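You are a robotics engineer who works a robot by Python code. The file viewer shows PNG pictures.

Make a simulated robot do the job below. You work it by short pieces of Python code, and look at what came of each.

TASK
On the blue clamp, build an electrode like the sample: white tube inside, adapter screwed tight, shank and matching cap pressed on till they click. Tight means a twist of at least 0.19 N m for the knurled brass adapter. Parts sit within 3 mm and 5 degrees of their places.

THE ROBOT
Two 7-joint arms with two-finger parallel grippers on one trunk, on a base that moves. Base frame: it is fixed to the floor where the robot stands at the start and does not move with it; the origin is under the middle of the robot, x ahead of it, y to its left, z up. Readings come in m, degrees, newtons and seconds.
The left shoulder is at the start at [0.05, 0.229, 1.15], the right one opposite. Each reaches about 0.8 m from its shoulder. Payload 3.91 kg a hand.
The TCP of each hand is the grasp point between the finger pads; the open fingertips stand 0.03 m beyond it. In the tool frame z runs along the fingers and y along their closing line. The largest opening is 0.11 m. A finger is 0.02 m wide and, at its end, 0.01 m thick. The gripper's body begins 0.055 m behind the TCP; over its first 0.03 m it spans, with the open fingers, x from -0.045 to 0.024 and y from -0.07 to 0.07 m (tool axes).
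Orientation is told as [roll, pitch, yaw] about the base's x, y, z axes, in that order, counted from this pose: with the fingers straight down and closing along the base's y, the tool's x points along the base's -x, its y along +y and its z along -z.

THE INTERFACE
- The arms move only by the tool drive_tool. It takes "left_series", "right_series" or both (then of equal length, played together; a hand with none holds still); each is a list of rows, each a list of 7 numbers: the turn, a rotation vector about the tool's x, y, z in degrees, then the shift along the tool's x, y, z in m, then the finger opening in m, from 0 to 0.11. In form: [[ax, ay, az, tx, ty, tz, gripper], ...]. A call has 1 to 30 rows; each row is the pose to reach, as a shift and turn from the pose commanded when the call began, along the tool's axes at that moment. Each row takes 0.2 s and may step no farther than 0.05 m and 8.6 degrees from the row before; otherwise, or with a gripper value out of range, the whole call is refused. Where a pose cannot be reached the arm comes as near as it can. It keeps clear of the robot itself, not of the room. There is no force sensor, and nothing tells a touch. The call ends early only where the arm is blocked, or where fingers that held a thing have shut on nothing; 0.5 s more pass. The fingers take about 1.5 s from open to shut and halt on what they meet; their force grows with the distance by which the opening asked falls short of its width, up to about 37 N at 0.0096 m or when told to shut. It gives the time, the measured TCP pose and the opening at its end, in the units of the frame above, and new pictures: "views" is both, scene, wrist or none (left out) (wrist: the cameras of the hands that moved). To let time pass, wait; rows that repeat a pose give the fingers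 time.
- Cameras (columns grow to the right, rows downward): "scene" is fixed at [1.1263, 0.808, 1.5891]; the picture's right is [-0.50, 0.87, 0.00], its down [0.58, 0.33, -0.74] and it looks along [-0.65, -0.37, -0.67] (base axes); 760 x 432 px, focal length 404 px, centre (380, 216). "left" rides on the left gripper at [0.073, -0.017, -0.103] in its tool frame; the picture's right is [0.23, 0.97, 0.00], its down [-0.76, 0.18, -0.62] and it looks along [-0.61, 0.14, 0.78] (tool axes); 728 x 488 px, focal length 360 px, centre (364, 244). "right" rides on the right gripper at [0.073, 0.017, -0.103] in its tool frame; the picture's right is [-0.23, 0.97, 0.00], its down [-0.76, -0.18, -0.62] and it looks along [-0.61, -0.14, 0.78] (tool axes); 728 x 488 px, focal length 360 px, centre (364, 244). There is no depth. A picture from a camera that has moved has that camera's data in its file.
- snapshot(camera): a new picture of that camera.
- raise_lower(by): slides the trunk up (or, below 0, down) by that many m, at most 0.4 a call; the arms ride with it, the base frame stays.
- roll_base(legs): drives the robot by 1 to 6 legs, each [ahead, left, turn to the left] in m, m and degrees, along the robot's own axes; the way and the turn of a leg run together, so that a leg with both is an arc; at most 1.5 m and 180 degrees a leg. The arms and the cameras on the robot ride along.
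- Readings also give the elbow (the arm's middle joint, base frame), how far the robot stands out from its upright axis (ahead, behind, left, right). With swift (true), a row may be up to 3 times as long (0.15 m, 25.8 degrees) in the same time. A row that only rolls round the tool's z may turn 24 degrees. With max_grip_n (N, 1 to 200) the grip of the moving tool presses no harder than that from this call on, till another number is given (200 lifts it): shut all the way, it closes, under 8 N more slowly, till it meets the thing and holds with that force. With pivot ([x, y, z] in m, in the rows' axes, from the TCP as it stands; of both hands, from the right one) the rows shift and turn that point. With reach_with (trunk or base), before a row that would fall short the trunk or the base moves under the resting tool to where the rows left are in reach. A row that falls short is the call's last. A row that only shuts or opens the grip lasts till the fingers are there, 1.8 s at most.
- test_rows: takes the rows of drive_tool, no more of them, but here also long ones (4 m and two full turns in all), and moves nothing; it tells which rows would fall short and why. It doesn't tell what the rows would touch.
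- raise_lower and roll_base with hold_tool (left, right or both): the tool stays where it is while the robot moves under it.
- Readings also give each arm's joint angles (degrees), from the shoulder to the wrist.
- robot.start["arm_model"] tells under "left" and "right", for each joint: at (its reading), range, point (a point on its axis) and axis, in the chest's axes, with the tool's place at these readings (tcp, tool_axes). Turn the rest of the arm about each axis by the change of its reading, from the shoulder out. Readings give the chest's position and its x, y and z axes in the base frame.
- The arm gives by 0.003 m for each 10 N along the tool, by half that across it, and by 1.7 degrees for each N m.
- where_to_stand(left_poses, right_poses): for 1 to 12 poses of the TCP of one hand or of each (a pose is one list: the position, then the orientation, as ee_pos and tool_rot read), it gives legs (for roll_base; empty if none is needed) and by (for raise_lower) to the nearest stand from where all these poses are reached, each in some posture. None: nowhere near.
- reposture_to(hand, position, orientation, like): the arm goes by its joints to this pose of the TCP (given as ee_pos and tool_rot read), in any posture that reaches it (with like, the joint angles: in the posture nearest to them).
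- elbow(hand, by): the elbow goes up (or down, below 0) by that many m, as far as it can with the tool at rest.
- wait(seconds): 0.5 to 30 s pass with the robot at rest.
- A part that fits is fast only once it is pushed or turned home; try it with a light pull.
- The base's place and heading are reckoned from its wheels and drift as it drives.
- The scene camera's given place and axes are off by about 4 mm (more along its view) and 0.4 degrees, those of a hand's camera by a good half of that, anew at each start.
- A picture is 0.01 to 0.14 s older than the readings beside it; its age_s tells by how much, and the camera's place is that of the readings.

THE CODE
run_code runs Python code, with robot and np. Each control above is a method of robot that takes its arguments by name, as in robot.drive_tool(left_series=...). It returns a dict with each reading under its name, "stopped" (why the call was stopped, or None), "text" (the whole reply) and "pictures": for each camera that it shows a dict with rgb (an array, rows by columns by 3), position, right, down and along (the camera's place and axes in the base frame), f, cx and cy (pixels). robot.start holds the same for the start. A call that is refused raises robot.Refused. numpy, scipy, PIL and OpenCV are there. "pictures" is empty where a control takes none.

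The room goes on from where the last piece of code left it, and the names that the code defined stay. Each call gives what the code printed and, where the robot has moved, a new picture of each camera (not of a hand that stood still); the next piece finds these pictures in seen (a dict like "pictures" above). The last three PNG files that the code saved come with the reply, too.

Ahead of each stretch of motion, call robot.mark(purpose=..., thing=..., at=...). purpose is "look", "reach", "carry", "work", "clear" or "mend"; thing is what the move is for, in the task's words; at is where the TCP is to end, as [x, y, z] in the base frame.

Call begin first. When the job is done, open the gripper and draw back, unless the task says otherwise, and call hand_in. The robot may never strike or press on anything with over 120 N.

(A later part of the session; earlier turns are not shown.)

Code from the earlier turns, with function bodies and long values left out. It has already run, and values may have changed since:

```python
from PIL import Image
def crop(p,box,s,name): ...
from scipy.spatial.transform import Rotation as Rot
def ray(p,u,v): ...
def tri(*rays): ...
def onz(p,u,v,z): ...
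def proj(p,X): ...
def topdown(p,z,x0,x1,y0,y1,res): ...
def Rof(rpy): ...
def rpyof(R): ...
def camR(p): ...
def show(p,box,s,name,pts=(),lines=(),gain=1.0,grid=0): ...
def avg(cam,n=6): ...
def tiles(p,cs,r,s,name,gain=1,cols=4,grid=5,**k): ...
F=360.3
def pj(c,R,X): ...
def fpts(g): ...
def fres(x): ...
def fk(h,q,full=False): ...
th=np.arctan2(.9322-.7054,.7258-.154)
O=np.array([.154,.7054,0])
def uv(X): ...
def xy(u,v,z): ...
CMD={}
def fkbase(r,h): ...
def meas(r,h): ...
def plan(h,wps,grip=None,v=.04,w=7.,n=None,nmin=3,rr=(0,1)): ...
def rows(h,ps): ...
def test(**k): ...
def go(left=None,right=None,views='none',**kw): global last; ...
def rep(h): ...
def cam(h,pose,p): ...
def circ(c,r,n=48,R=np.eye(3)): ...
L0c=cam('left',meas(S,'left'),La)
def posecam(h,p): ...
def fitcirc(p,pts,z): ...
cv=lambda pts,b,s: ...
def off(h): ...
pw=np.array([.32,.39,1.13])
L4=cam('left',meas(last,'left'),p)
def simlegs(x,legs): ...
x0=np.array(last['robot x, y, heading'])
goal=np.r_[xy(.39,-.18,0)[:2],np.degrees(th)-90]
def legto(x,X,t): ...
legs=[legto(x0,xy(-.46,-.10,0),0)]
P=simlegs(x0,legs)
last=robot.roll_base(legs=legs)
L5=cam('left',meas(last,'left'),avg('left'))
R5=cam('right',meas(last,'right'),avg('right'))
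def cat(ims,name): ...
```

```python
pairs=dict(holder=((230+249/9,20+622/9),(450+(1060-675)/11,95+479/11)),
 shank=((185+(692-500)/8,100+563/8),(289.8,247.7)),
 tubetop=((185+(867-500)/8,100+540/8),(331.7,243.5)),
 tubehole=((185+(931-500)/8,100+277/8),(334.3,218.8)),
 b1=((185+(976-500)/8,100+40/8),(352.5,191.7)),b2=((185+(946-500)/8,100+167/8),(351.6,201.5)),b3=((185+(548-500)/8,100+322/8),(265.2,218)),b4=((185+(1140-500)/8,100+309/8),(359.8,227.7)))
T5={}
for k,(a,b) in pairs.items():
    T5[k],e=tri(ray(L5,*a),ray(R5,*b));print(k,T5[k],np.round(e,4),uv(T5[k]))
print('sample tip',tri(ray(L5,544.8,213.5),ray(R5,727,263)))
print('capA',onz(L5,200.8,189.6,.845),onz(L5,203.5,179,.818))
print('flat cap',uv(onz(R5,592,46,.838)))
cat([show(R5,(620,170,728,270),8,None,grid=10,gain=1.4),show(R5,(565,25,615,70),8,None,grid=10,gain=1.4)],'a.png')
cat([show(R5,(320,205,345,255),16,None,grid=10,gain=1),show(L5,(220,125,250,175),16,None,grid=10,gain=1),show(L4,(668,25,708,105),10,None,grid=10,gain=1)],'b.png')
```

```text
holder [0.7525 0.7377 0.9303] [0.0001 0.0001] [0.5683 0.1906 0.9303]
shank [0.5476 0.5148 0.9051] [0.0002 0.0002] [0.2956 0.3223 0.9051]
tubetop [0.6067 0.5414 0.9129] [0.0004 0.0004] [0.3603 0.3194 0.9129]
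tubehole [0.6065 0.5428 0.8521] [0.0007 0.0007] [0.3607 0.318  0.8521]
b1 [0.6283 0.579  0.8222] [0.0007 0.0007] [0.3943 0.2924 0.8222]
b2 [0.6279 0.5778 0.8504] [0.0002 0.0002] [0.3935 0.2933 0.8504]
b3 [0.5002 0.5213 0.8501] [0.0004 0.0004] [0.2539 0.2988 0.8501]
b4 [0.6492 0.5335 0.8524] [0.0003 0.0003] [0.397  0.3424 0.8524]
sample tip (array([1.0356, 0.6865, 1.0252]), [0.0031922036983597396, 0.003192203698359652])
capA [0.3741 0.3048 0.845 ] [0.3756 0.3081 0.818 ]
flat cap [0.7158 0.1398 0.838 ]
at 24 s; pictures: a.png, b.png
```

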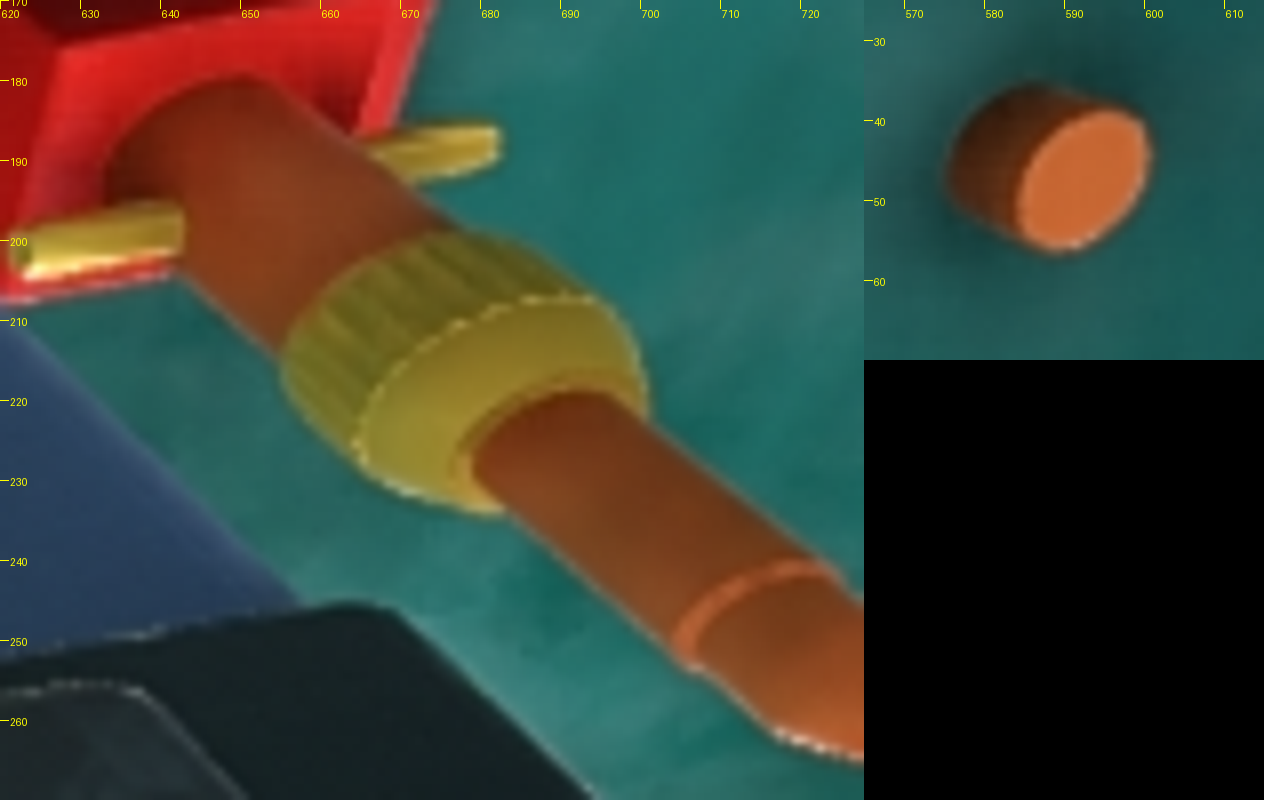

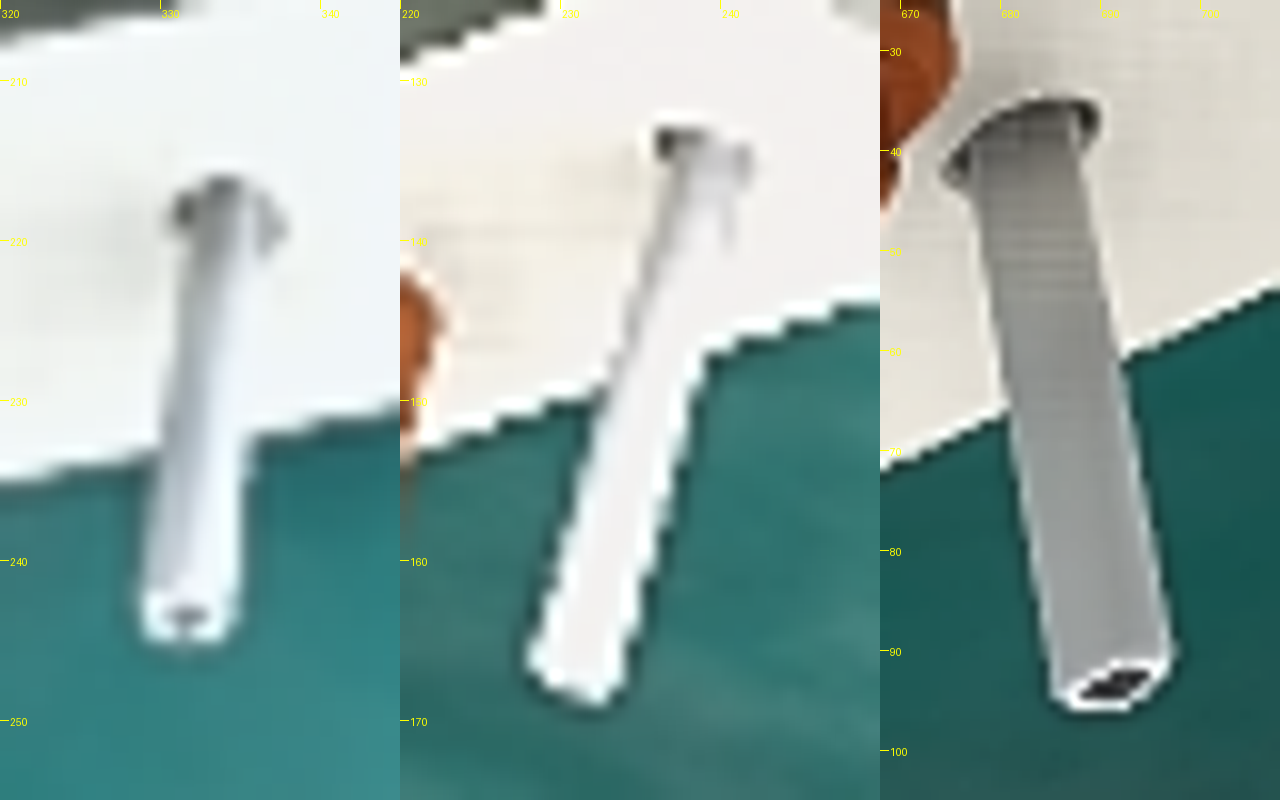

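```python
RR=Rof([0,0,-65])
tg=np.array([.6067,.5414,.968])
ps=plan('right',[[.606,.56,1.09],(tg,RR)],grip=.035);test(right=ps)
robot.mark(purpose='reach',thing='white tube',at=[.6067,.5414,.925])
r=go(right=ps)
R6=cam('right',meas(last,'right'),avg('right'));L6=cam('left',meas(last,'left'),avg('left'))
print(posecam('right',R6['raw'])[0],last['robot x, y, heading'],last['left_ee_pos'])
c=proj(R6,T5['tubetop']);print(c)
cat([show(R6,(c[0]-30,c[1]-65,c[0]+30,c[1]+25),10,None,grid=10,pts=[c]),show(L6,(195,120,265,210),10,None,grid=10)],'a.png')
```

```text
every row is in reach
right t 26.7 cmd [0.6067 0.5414 0.968 ] [  0.   0. -65.] meas [0.6056, 0.5409, 0.9691] [-0.1, 0.0, -65.1] w 0.0343 
   fk [0.6069 0.5413 0.9683] [ -0.01   0.06 -65.08] q [95.3, 16.6, -96.3, 78.2, -84.0, 86.4, -119.1] chest [0.4341, 1.027, 1.1493]
[0.6045 0.5396 0.9675] [0.4335, 1.0266, -65.2] [0.92, 0.8994, 1.1295]
[365.404  158.3267]
at 27 s; pictures: scene, right, a.png
```

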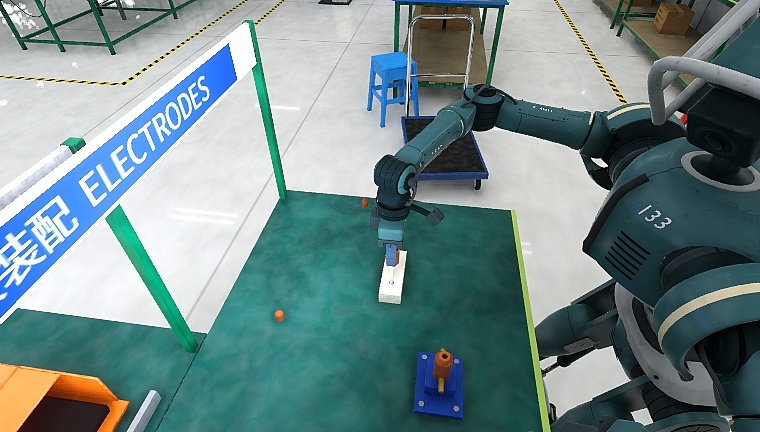

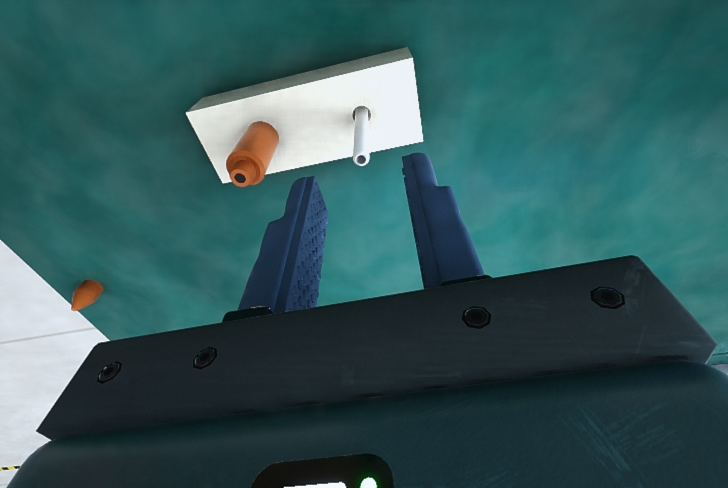

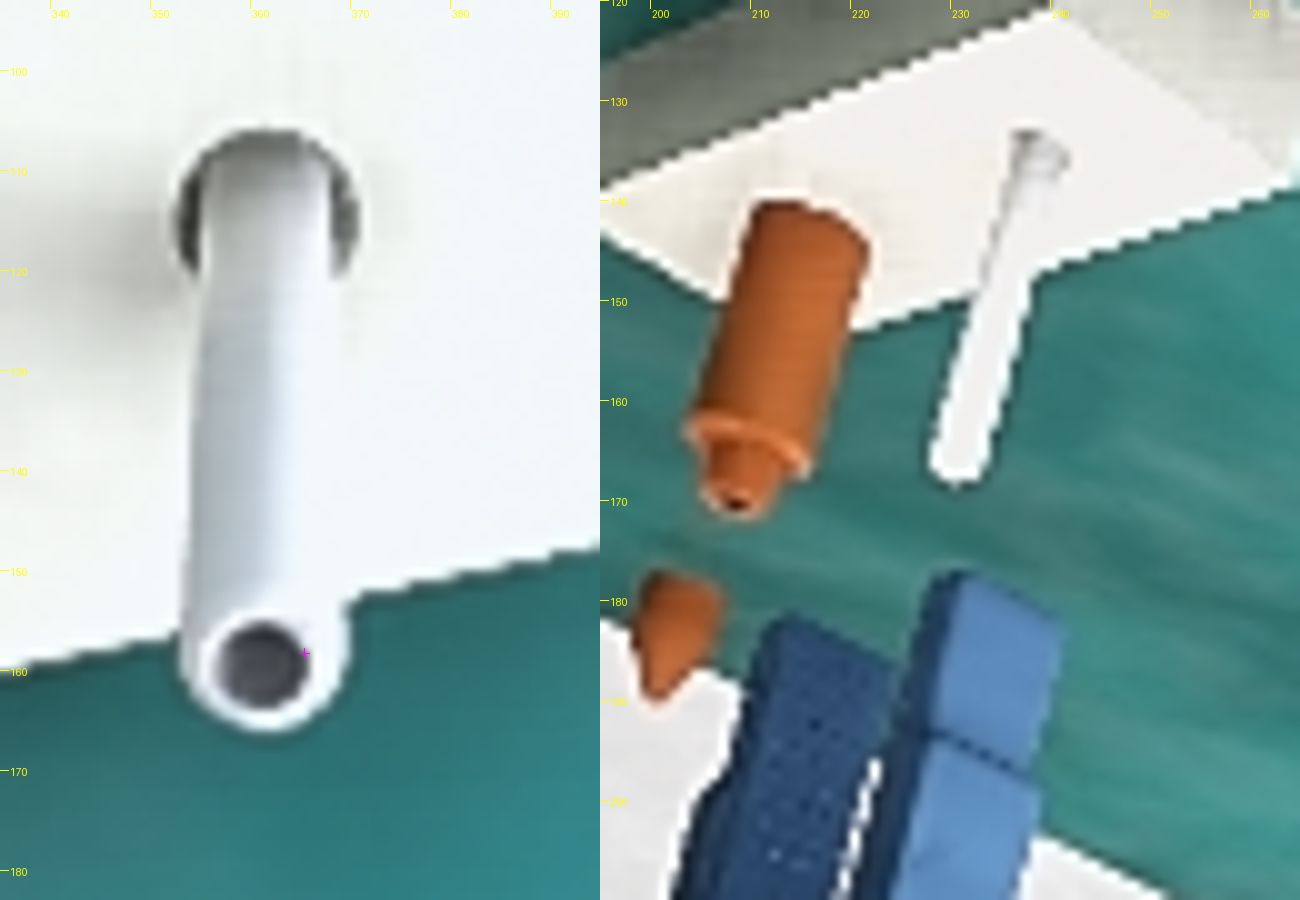

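```python
OFFS={'left':[],'right':[]}
def est(h,p,r=None):
    r=r or last
    a,b=meas(r,h),posecam(h,p);c=fkbase(r,h)
    return (a[0]+b[0])/2,Rot.from_matrix([a[1],b[1],c[1]]).mean().as_matrix()
def look(h,n=6):
    p=avg(h,n);e=est(h,p);OFFS[h].append(e[0]-CMD[h][0]);print(h,'est',e[0],rpyof(e[1]).round(2),'est-cmd mm',(OFFS[h][-1]*1e3).round(1));return cam(h,e,p)
def fingers(pose,w,z0=.0):
    t,R=pose;return [t+np.array([[.0098,y,z0],[.0098,y,.0297],[-.0098,y,.0297],[-.0098,y,z0]])@R.T for y in(-w/2-.0003,w/2+.0003)]
R6=look('right');L6=look('left')
tt=tri(ray(R6,361.4,159.4),ray(L6,230.8,166.7));thole=tri(ray(R6,361.7,115),ray(L6,238.8,135.2));print(tt,thole)
print('shank',tri(ray(R6,240.5,177.5),ray(L6,208.7,170)))
print('dia',17.2/F*((tt[0]-R6['position'])@R6['along']))
print('capA',tri(ray(R6,72.5,308),ray(L6,200.7,189.5)))
cat([show(L6,(195,150,255,220),12,None,grid=10,lines=[proj(L6,f) for f in fingers(R6['pose'],.0343)]),show(R6,(60,270,115,320),10,None,grid=10,gain=1.3)],'a.png')
show(R6,(215,110,290,195),10,'b.png',grid=10)
```

```text
right est [0.6051 0.5403 0.9683] [ -0.12   0.07 -65.12] est-cmd mm [-1.6 -1.1  0.3]
left est [0.9202 0.8995 1.13  ] [   0.01  -35.17 -110.22] est-cmd mm [ 0.6  0.3 -0.8]
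(array([0.6044, 0.5386, 0.9087]), [0.0003281282779770829, 0.0003281282779771943]) (array([0.6042, 0.5396, 0.8494]), [0.000273600183990357, 0.0002736001839904715])
shank (array([0.5451, 0.5125, 0.902 ]), [7.269701301213775e-05, 7.269701301198174e-05])
dia 0.008364866428271616
capA (array([0.3737, 0.305 , 0.8437]), [0.00034077099020491714, 0.00034077099020507717])
at 27 s; pictures: a.png, b.png
```

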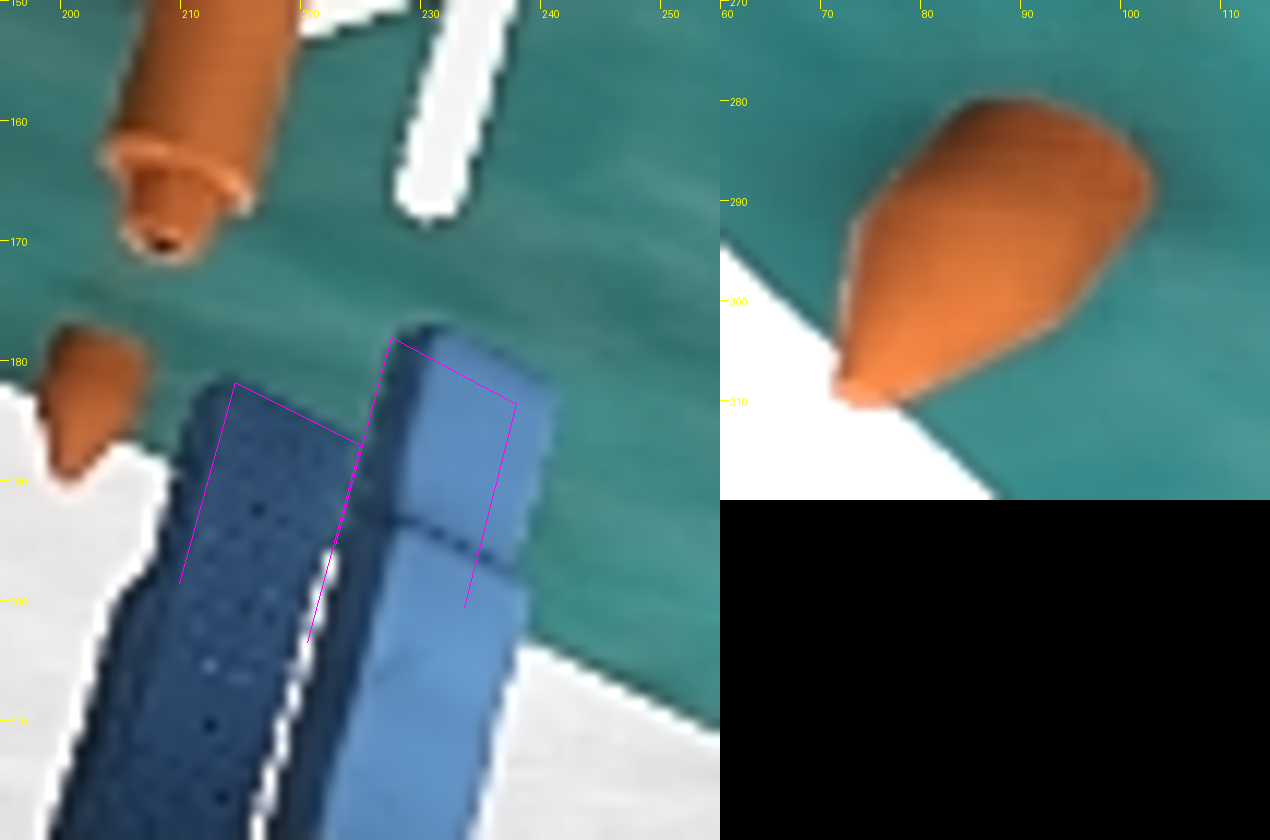

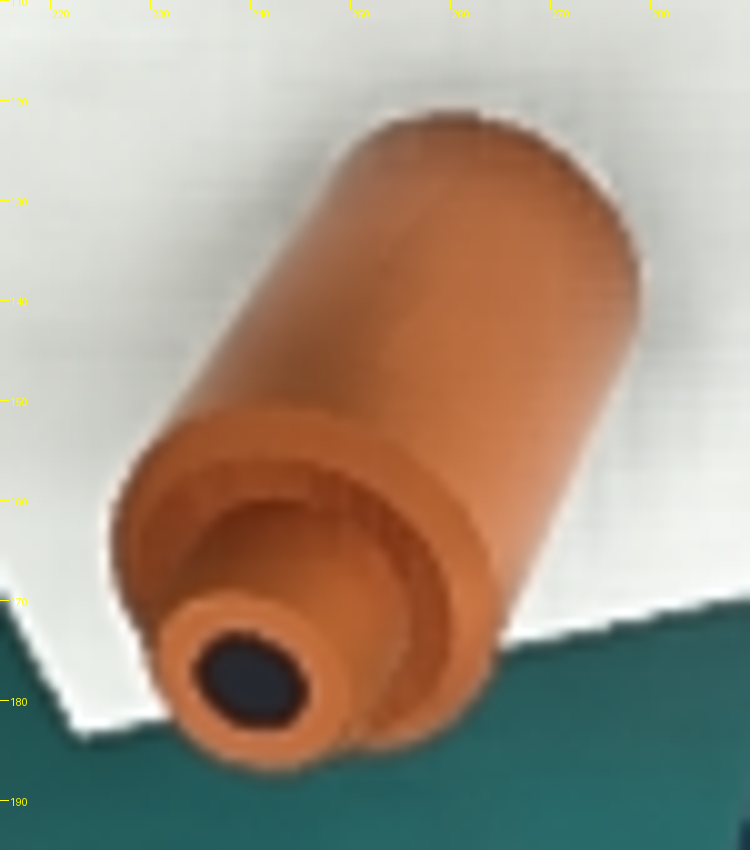

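```python
o=OFFS['right'][-1]
tg=np.array([.6044,.5388,.919])
robot.mark(purpose='reach',thing='white tube',at=list(tg))
ps=plan('right',[tg-o+[0,0,.03],(tg-o,None)],grip=.025,v=.02)
ps+=[(ps[-1][0],ps[-1][1],0.0)]
r=go(right=ps,max_grip_n=12)
R7=look('right');L7=look('left')
t,R=R7['pose']
cat([show(R7,(320,90,410,220),7,None,grid=10,lines=[proj(R7,t+np.array([[0,0,.0103],[0,0,.0696]])@R.T)]),show(L7,(205,120,265,200),11,None,grid=10,lines=[proj(L7,f) for f in fingers(R7['pose'],last['right_width'])])],'a.png')
```

```text
right t 29.6 cmd [0.606  0.5399 0.9187] [  0.   0. -65.] meas [0.6061, 0.5404, 0.918] [-0.2, 0.1, -65.1] w 0.0067 
   fk [0.6063 0.541  0.919 ] [ -0.18   0.22 -65.15] q [90.7, 16.2, -98.6, 77.5, -87.4, 82.2, -119.1] chest [0.4341, 1.0272, 1.1493]
right est [0.6054 0.54   0.9183] [ -0.21   0.18 -65.14] est-cmd mm [-0.6  0.1 -0.5]
left est [0.9202 0.8996 1.1301] [   0.01  -35.17 -110.23] est-cmd mm [ 0.6  0.4 -0.7]
at 30 s; pictures: scene, right, a.png
```

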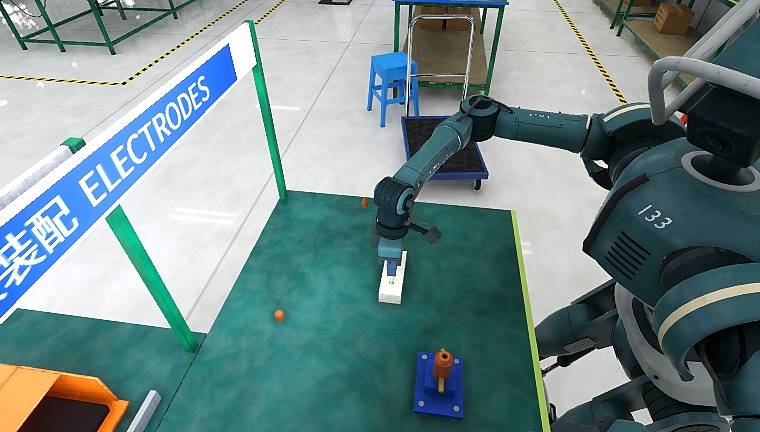

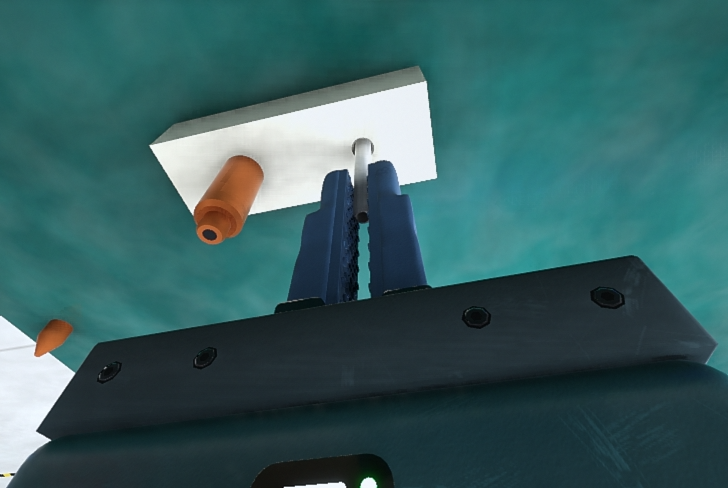

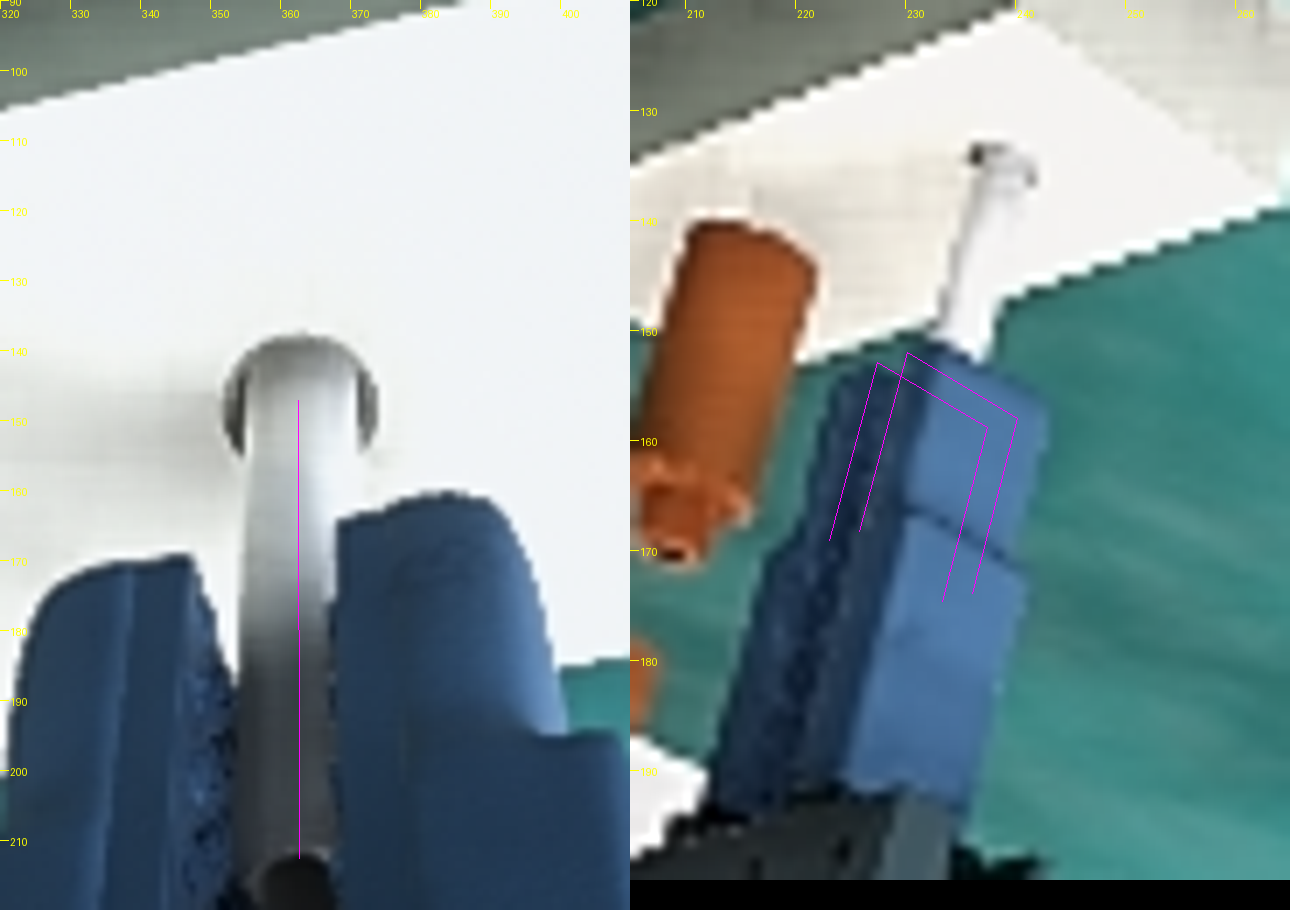

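```python
o=np.mean(OFFS['right'],0);c=CMD['right'][0]
tg=np.array([.7512,.7363,1.038])
ps=plan('right',[c+[0,0,.05],c+[0,0,.135],tg-o+[0,0,.022],(tg-o,None)],v=.03)
print(np.array([p[0] for p in ps]));test(right=ps)
robot.mark(purpose='carry',thing='white tube',at=[.7512,.7363,.985])
r=go(right=ps)
R8=look('right');L8=look('left');S8=avg('scene')
t,R=R8['pose']
cat([show(R8,(325,75,405,175),8,None,grid=10),show(L8,(225,65,285,175),8,None,grid=10,lines=[proj(L8,f) for f in fingers(R8['pose'],last['right_width'])])],'a.png')
```

```text
[[0.606  0.5399 0.9245]
 [0.606  0.5399 0.9417]
 [0.606  0.5399 0.9705]
 [0.606  0.5399 0.9993]
 [0.6091 0.5441 1.027 ]
 [0.623  0.5628 1.0431]
 [0.6396 0.5851 1.0507]
 [0.6566 0.6079 1.0547]
 [0.6737 0.631  1.0566]
 [0.6908 0.6541 1.0573]
 [0.708  0.6772 1.0571]
 [0.7251 0.7002 1.0556]
 [0.742  0.723  1.051 ]
 [0.7511 0.7352 1.0433]
 [0.7523 0.7368 1.0381]]
every row is in reach
right t 33.0 cmd [0.7523 0.7368 1.0381] [  0.   0. -65.] meas [0.7521, 0.7378, 1.0371] [-0.2, 0.1, -65.1] w 0.0067 
   fk [0.753  0.7372 1.0365] [ -0.28   0.18 -65.2 ] q [102.9, -16.0, -90.5, 65.7, -76.9, 91.7, -98.3] chest [0.4341, 1.027, 1.1495]
right est [0.7519 0.737  1.036 ] [ -0.24   0.19 -65.18] est-cmd mm [-0.4  0.2 -2.1]
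left est [0.9202 0.8995 1.1301] [   0.01  -35.22 -110.21] est-cmd mm [ 0.6  0.3 -0.7]
at 33 s; pictures: scene, right, a.png
```

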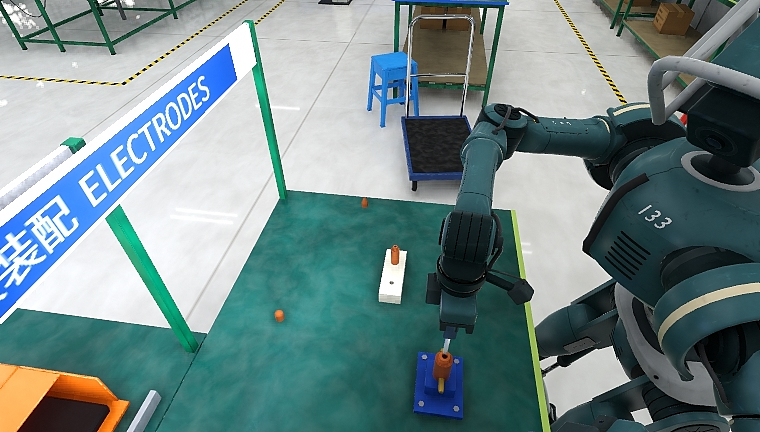

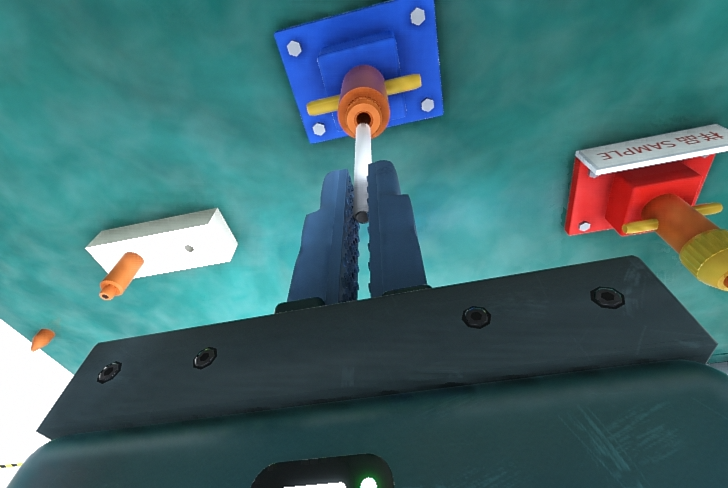

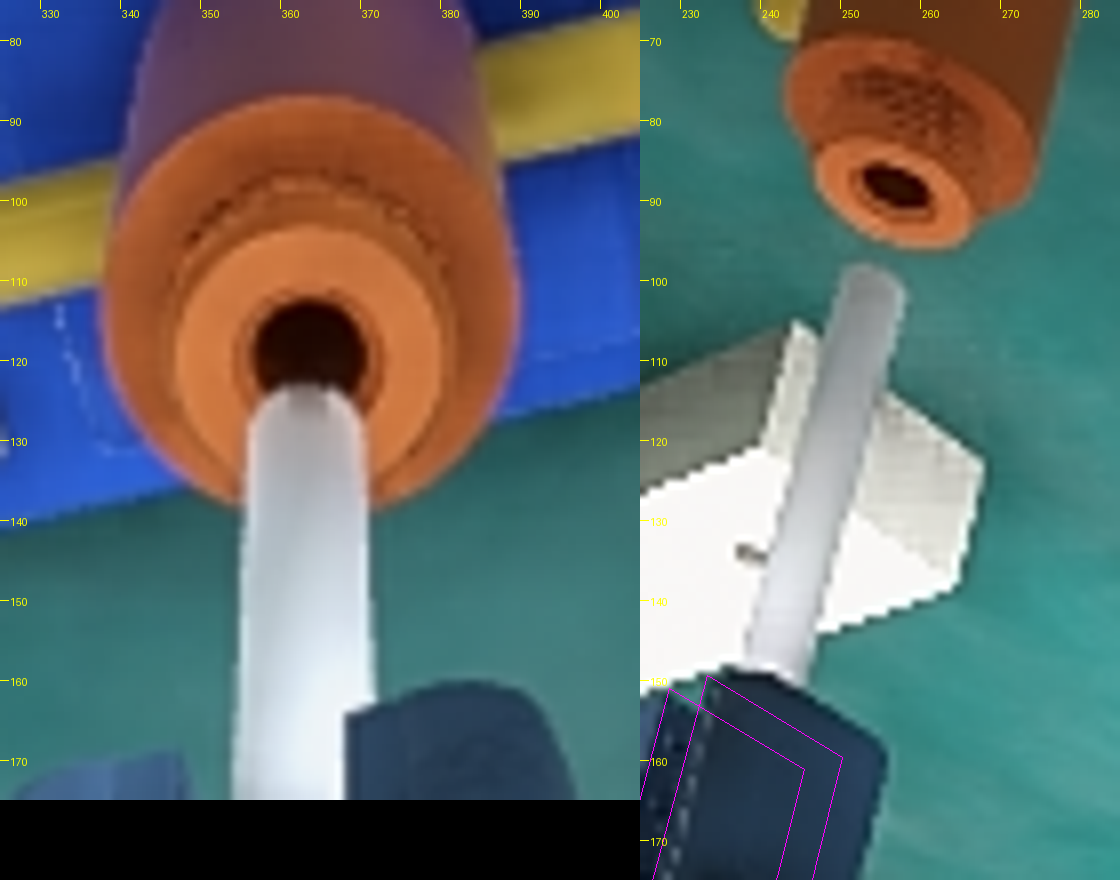

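```python
H,e=tri(ray(R8,363.5,119.9),ray(L8,256.6,89.3));print(H,e)
B,e=tri(ray(R8,363.2,129.7),ray(L8,254.1,100.6));print(B,e,(B-H)*1e3,'tool',R.T@(B-t))
def cs(p,*cc): return [proj(p,circ(c,r)) for c,r in cc]
cc=[(H,.0108),(H,.006),(B,.0041),(H-[0,0,.012],.0175)]
cat([show(R8,(335,82,395,145),11,None,grid=10,lines=cs(R8,*cc)),show(L8,(238,65,280,115),15,None,grid=10,lines=cs(L8,*cc))],'a.png')
print(proj(S8,H),proj(S8,B))
show(S8,(430,330,465,370),20,'b.png',grid=5)
```

```text
[0.7517 0.738  0.9299] [8.739308614981432e-06, 8.739308615058294e-06]
[0.7517 0.7372 0.9431] [5.210621008967112e-06, 5.210621008963448e-06] [ 0.0186 -0.7788 13.2065] tool [-0.      0.0003  0.0929]
[451.913  359.6197] [452.3947 355.5368]
at 33 s; pictures: a.png, b.png
```

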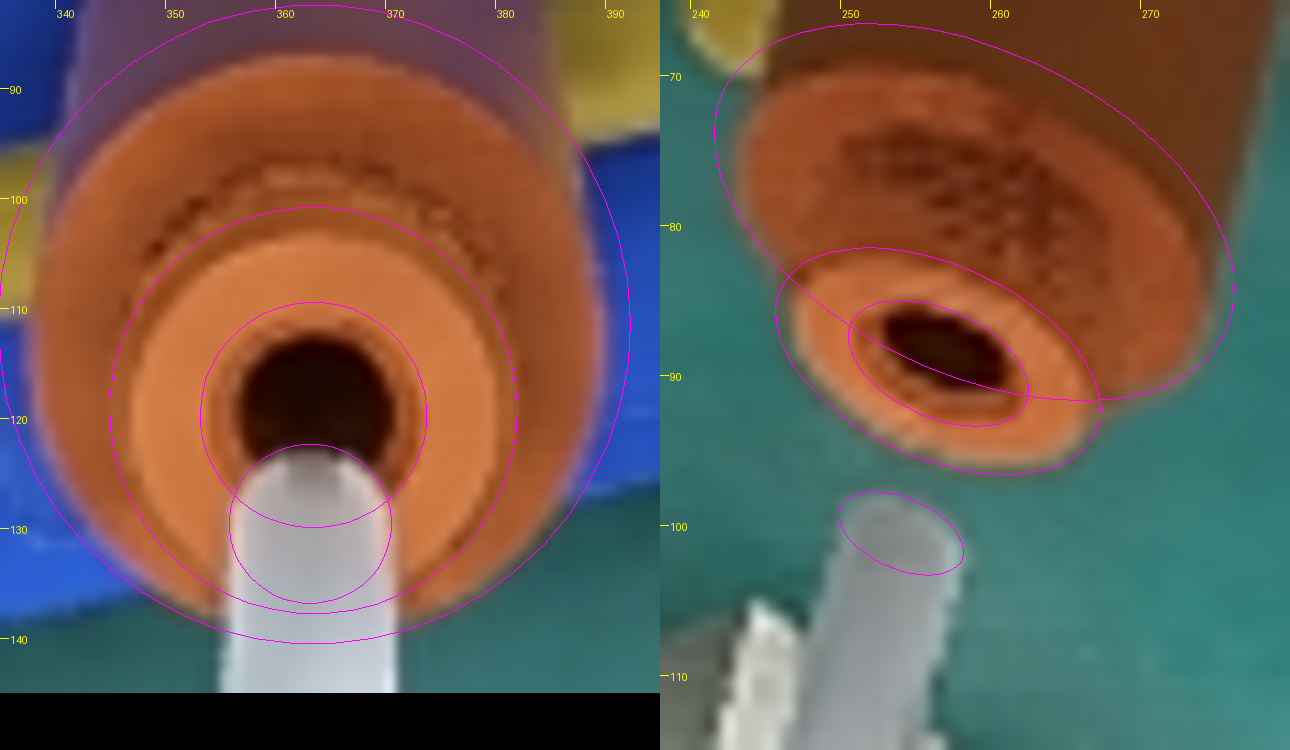

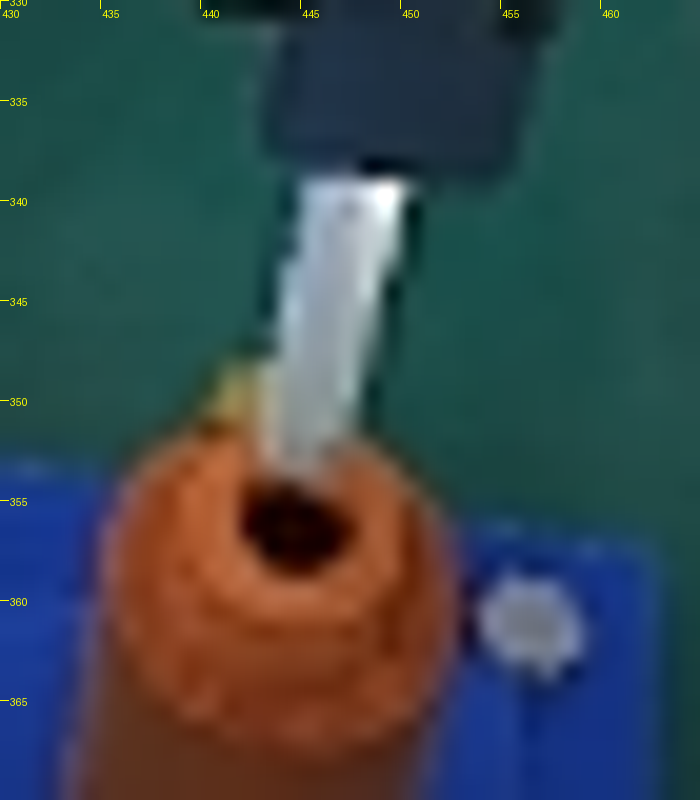

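```python
c=CMD['right'][0];d=np.array([0,.0008,0]);Rc=CMD['right'][1]
robot.mark(purpose='carry',thing='white tube',at=[.7517,.738,.988])
ps=[(c+d+[0,0,-z],Rc,0.) for z in(.003,.007,.011,.0145,.018,.023,.03,.037,.044,.048)]
r=go(right=ps)
R9=look('right');L9=look('left')
cat([show(R8,(335,100,395,230),6,None,grid=10),show(R9,(335,100,395,230),6,None,grid=10),show(L9,(225,65,285,165),8,None,grid=10,lines=[proj(L9,f) for f in fingers(R9['pose'],last['right_width'])])],'a.png')
```

```text
right t 35.9 cmd [0.7523 0.7376 0.9901] [  0.   0. -65.] meas [0.7518, 0.7377, 0.9904] [-0.2, 0.1, -65.1] w 0.0067 
   fk [0.7529 0.7377 0.9899] [ -0.25   0.18 -65.17] q [98.5, -15.8, -94.2, 67.6, -79.8, 87.4, -97.3] chest [0.4341, 1.0271, 1.1495]
right est [0.752  0.7373 0.9896] [ -0.26   0.2  -65.14] est-cmd mm [-0.3 -0.3 -0.4]
left est [0.9202 0.8995 1.1301] [  -0.02  -35.2  -110.21] est-cmd mm [ 0.6  0.3 -0.7]
at 36 s; pictures: scene, right, a.png
```

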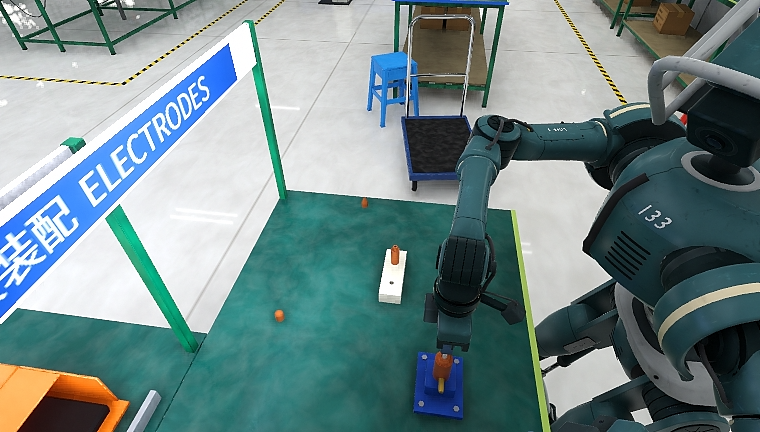

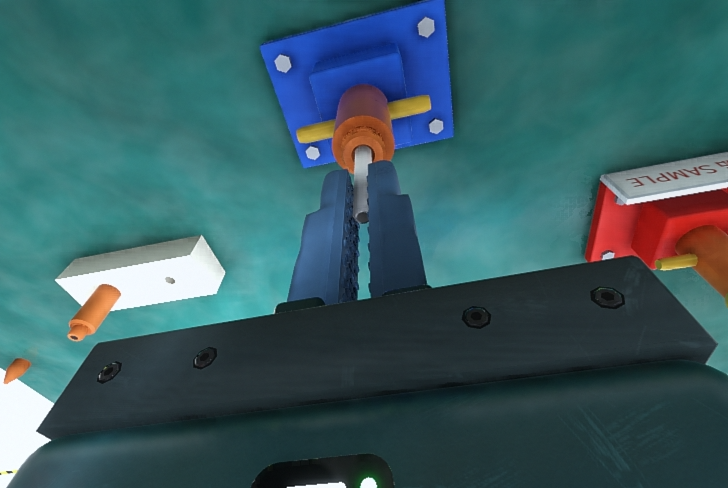

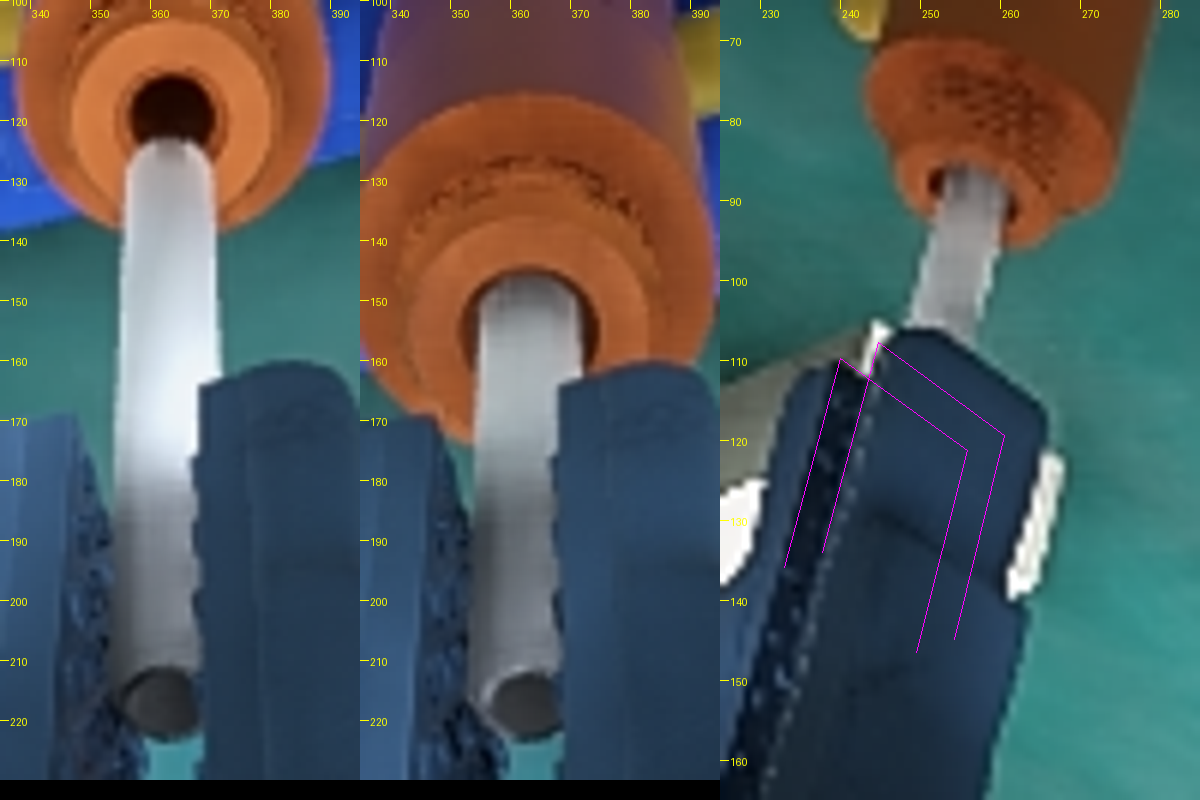

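```python
c=CMD['right'][0]
robot.mark(purpose='carry',thing='white tube',at=[.7517,.738,.977])
r=go(right=[(c+[0,.0002,-z],Rc,0.) for z in(.003,.007,.010,.012)])
R10=look('right');L10=look('left')
cat([show(R9,(335,100,395,230),6,None,grid=10),show(R10,(335,100,395,230),6,None,grid=10),show(L10,(225,65,285,165),8,None,grid=10,lines=[proj(L10,f) for f in fingers(R10['pose'],last['right_width'])])],'a.png')
```

```text
right t 37.1 cmd [0.7523 0.7378 0.9781] [  0.   0. -65.] meas [0.7524, 0.739, 0.9878] [0.0, 0.0, -65.2] w 0.0069 
   fk [0.7523 0.738  0.9874] [ -0.09  -0.12 -65.19] q [98.1, -15.9, -94.5, 67.7, -80.3, 86.9, -97.1] chest [0.4324, 1.0271, 1.1504]
right est [0.7517 0.738  0.9866] [ -0.11  -0.06 -65.23] est-cmd mm [-0.6  0.1  8.5]
left est [0.9205 0.8998 1.1303] [   0.08  -35.25 -110.26] est-cmd mm [ 0.9  0.6 -0.5]
at 37 s; pictures: scene, right, a.png
```

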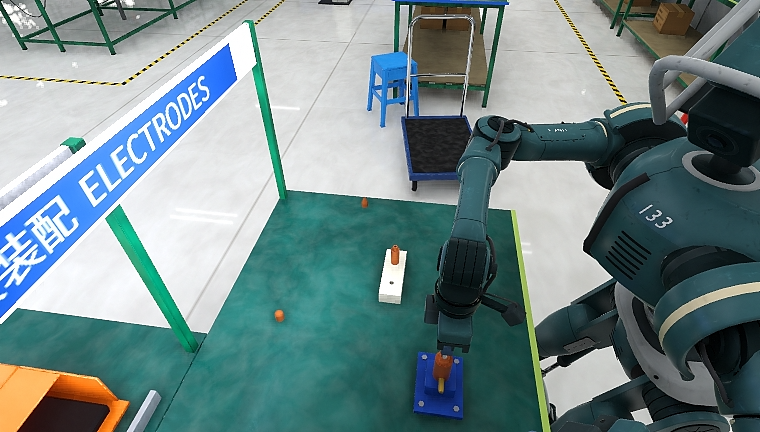

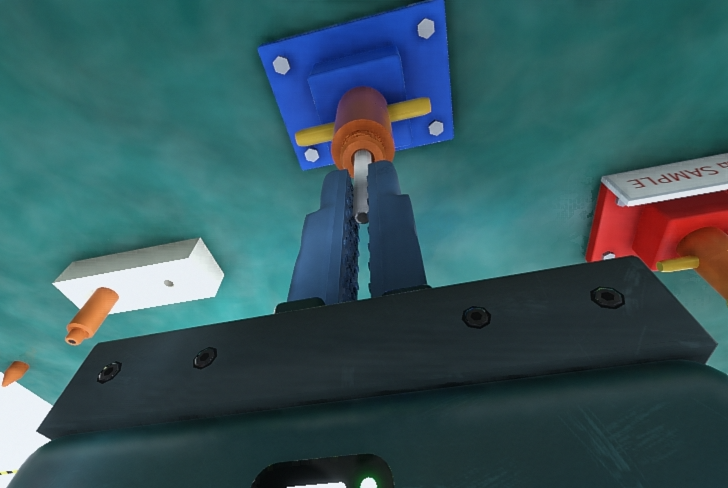

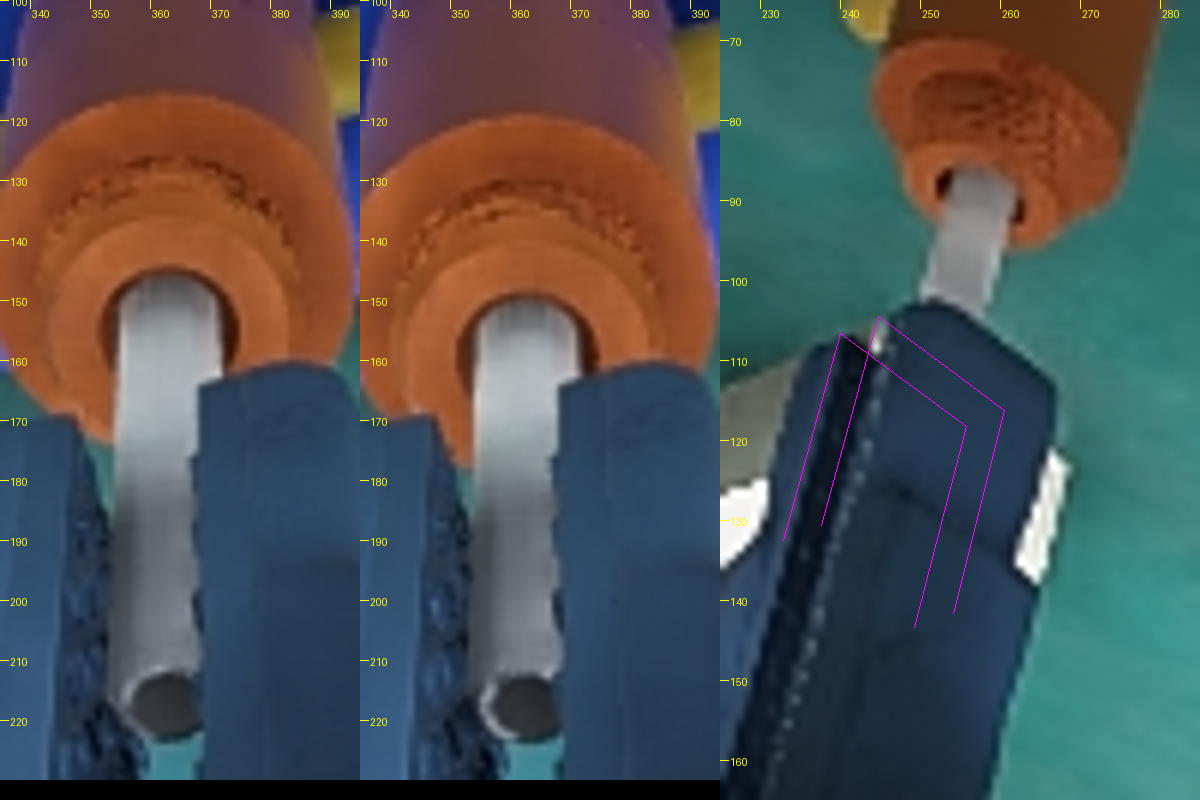

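```python
c=CMD['right'][0]
robot.mark(purpose='clear',thing='white tube',at=[.7517,.738,1.03])
ps=[(c+[0,0,.005],Rc,0.),(c+[0,0,.009],Rc,0.),(c+[0,0,.009],Rc,.03),(c+[0,0,.018],Rc,.035),(c+[0,0,.036],Rc,.04),(c+[0,0,.055],Rc,.045)]
r=go(right=ps)
R11=look('right');L11=look('left')
cat([show(R11,(335,90,395,200),7,None,grid=10),show(L11,(225,65,285,165),8,None,grid=10)],'a.png')
RL=Rof([0,0,35]);oL=np.mean(OFFS['left'],0)
pl=plan('left',[[.76,.745,1.12],(np.array([H[0],H[1],1.022])-oL,RL)],w=8.)
oR=np.array([-.0008,-.0002,-.0004])
pr=plan('right',[[.62,.59,1.06],[.5455,.513,1.02],(np.array([.5455,.513,.957])-oR,Rc)],grip=.045,v=.03)
print(len(pl),len(pr));pr+=[pr[-1]]*(len(pl)-len(pr))
test(left=pl,right=pr)
test(left=[pl[5],pl[10],pl[15],pl[-1]]+[(pl[-1][0]-[0,0,.06],Rof([0,0,35-a]),0.) for a in range(0,361,30)])
```

```text
right t 39.5 cmd [0.7523 0.7378 1.0331] [  0.   0. -65.] meas [0.7515, 0.7381, 1.0314] [-0.1, 0.2, -65.2] w 0.0447 
   fk [0.7511 0.7383 1.0314] [ -0.16   0.16 -65.17] q [102.3, -15.8, -90.7, 66.4, -77.4, 91.2, -97.9] chest [0.4327, 1.0272, 1.1495]
right est [0.7518 0.7377 1.0313] [ -0.18   0.13 -65.2 ] est-cmd mm [-0.5 -0.1 -1.8]
left est [0.9208 0.8997 1.1304] [   0.07  -35.19 -110.27] est-cmd mm [ 1.2  0.5 -0.4]
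21 15
every row is in reach
left hand would fall short: row 3, 4, 5, 6, 7, 8, 9, 10, 11, 12, 13, 14, 15, 16, 17 (row 3: the arm would meet the other arm; short by 0.064 m and 34.0 degrees; the last pose is in reach with the trunk moved by -0.35 m; with reach_with the robot looks for a place from which the rows are in reach)
at 40 s; pictures: scene, right, a.png
```

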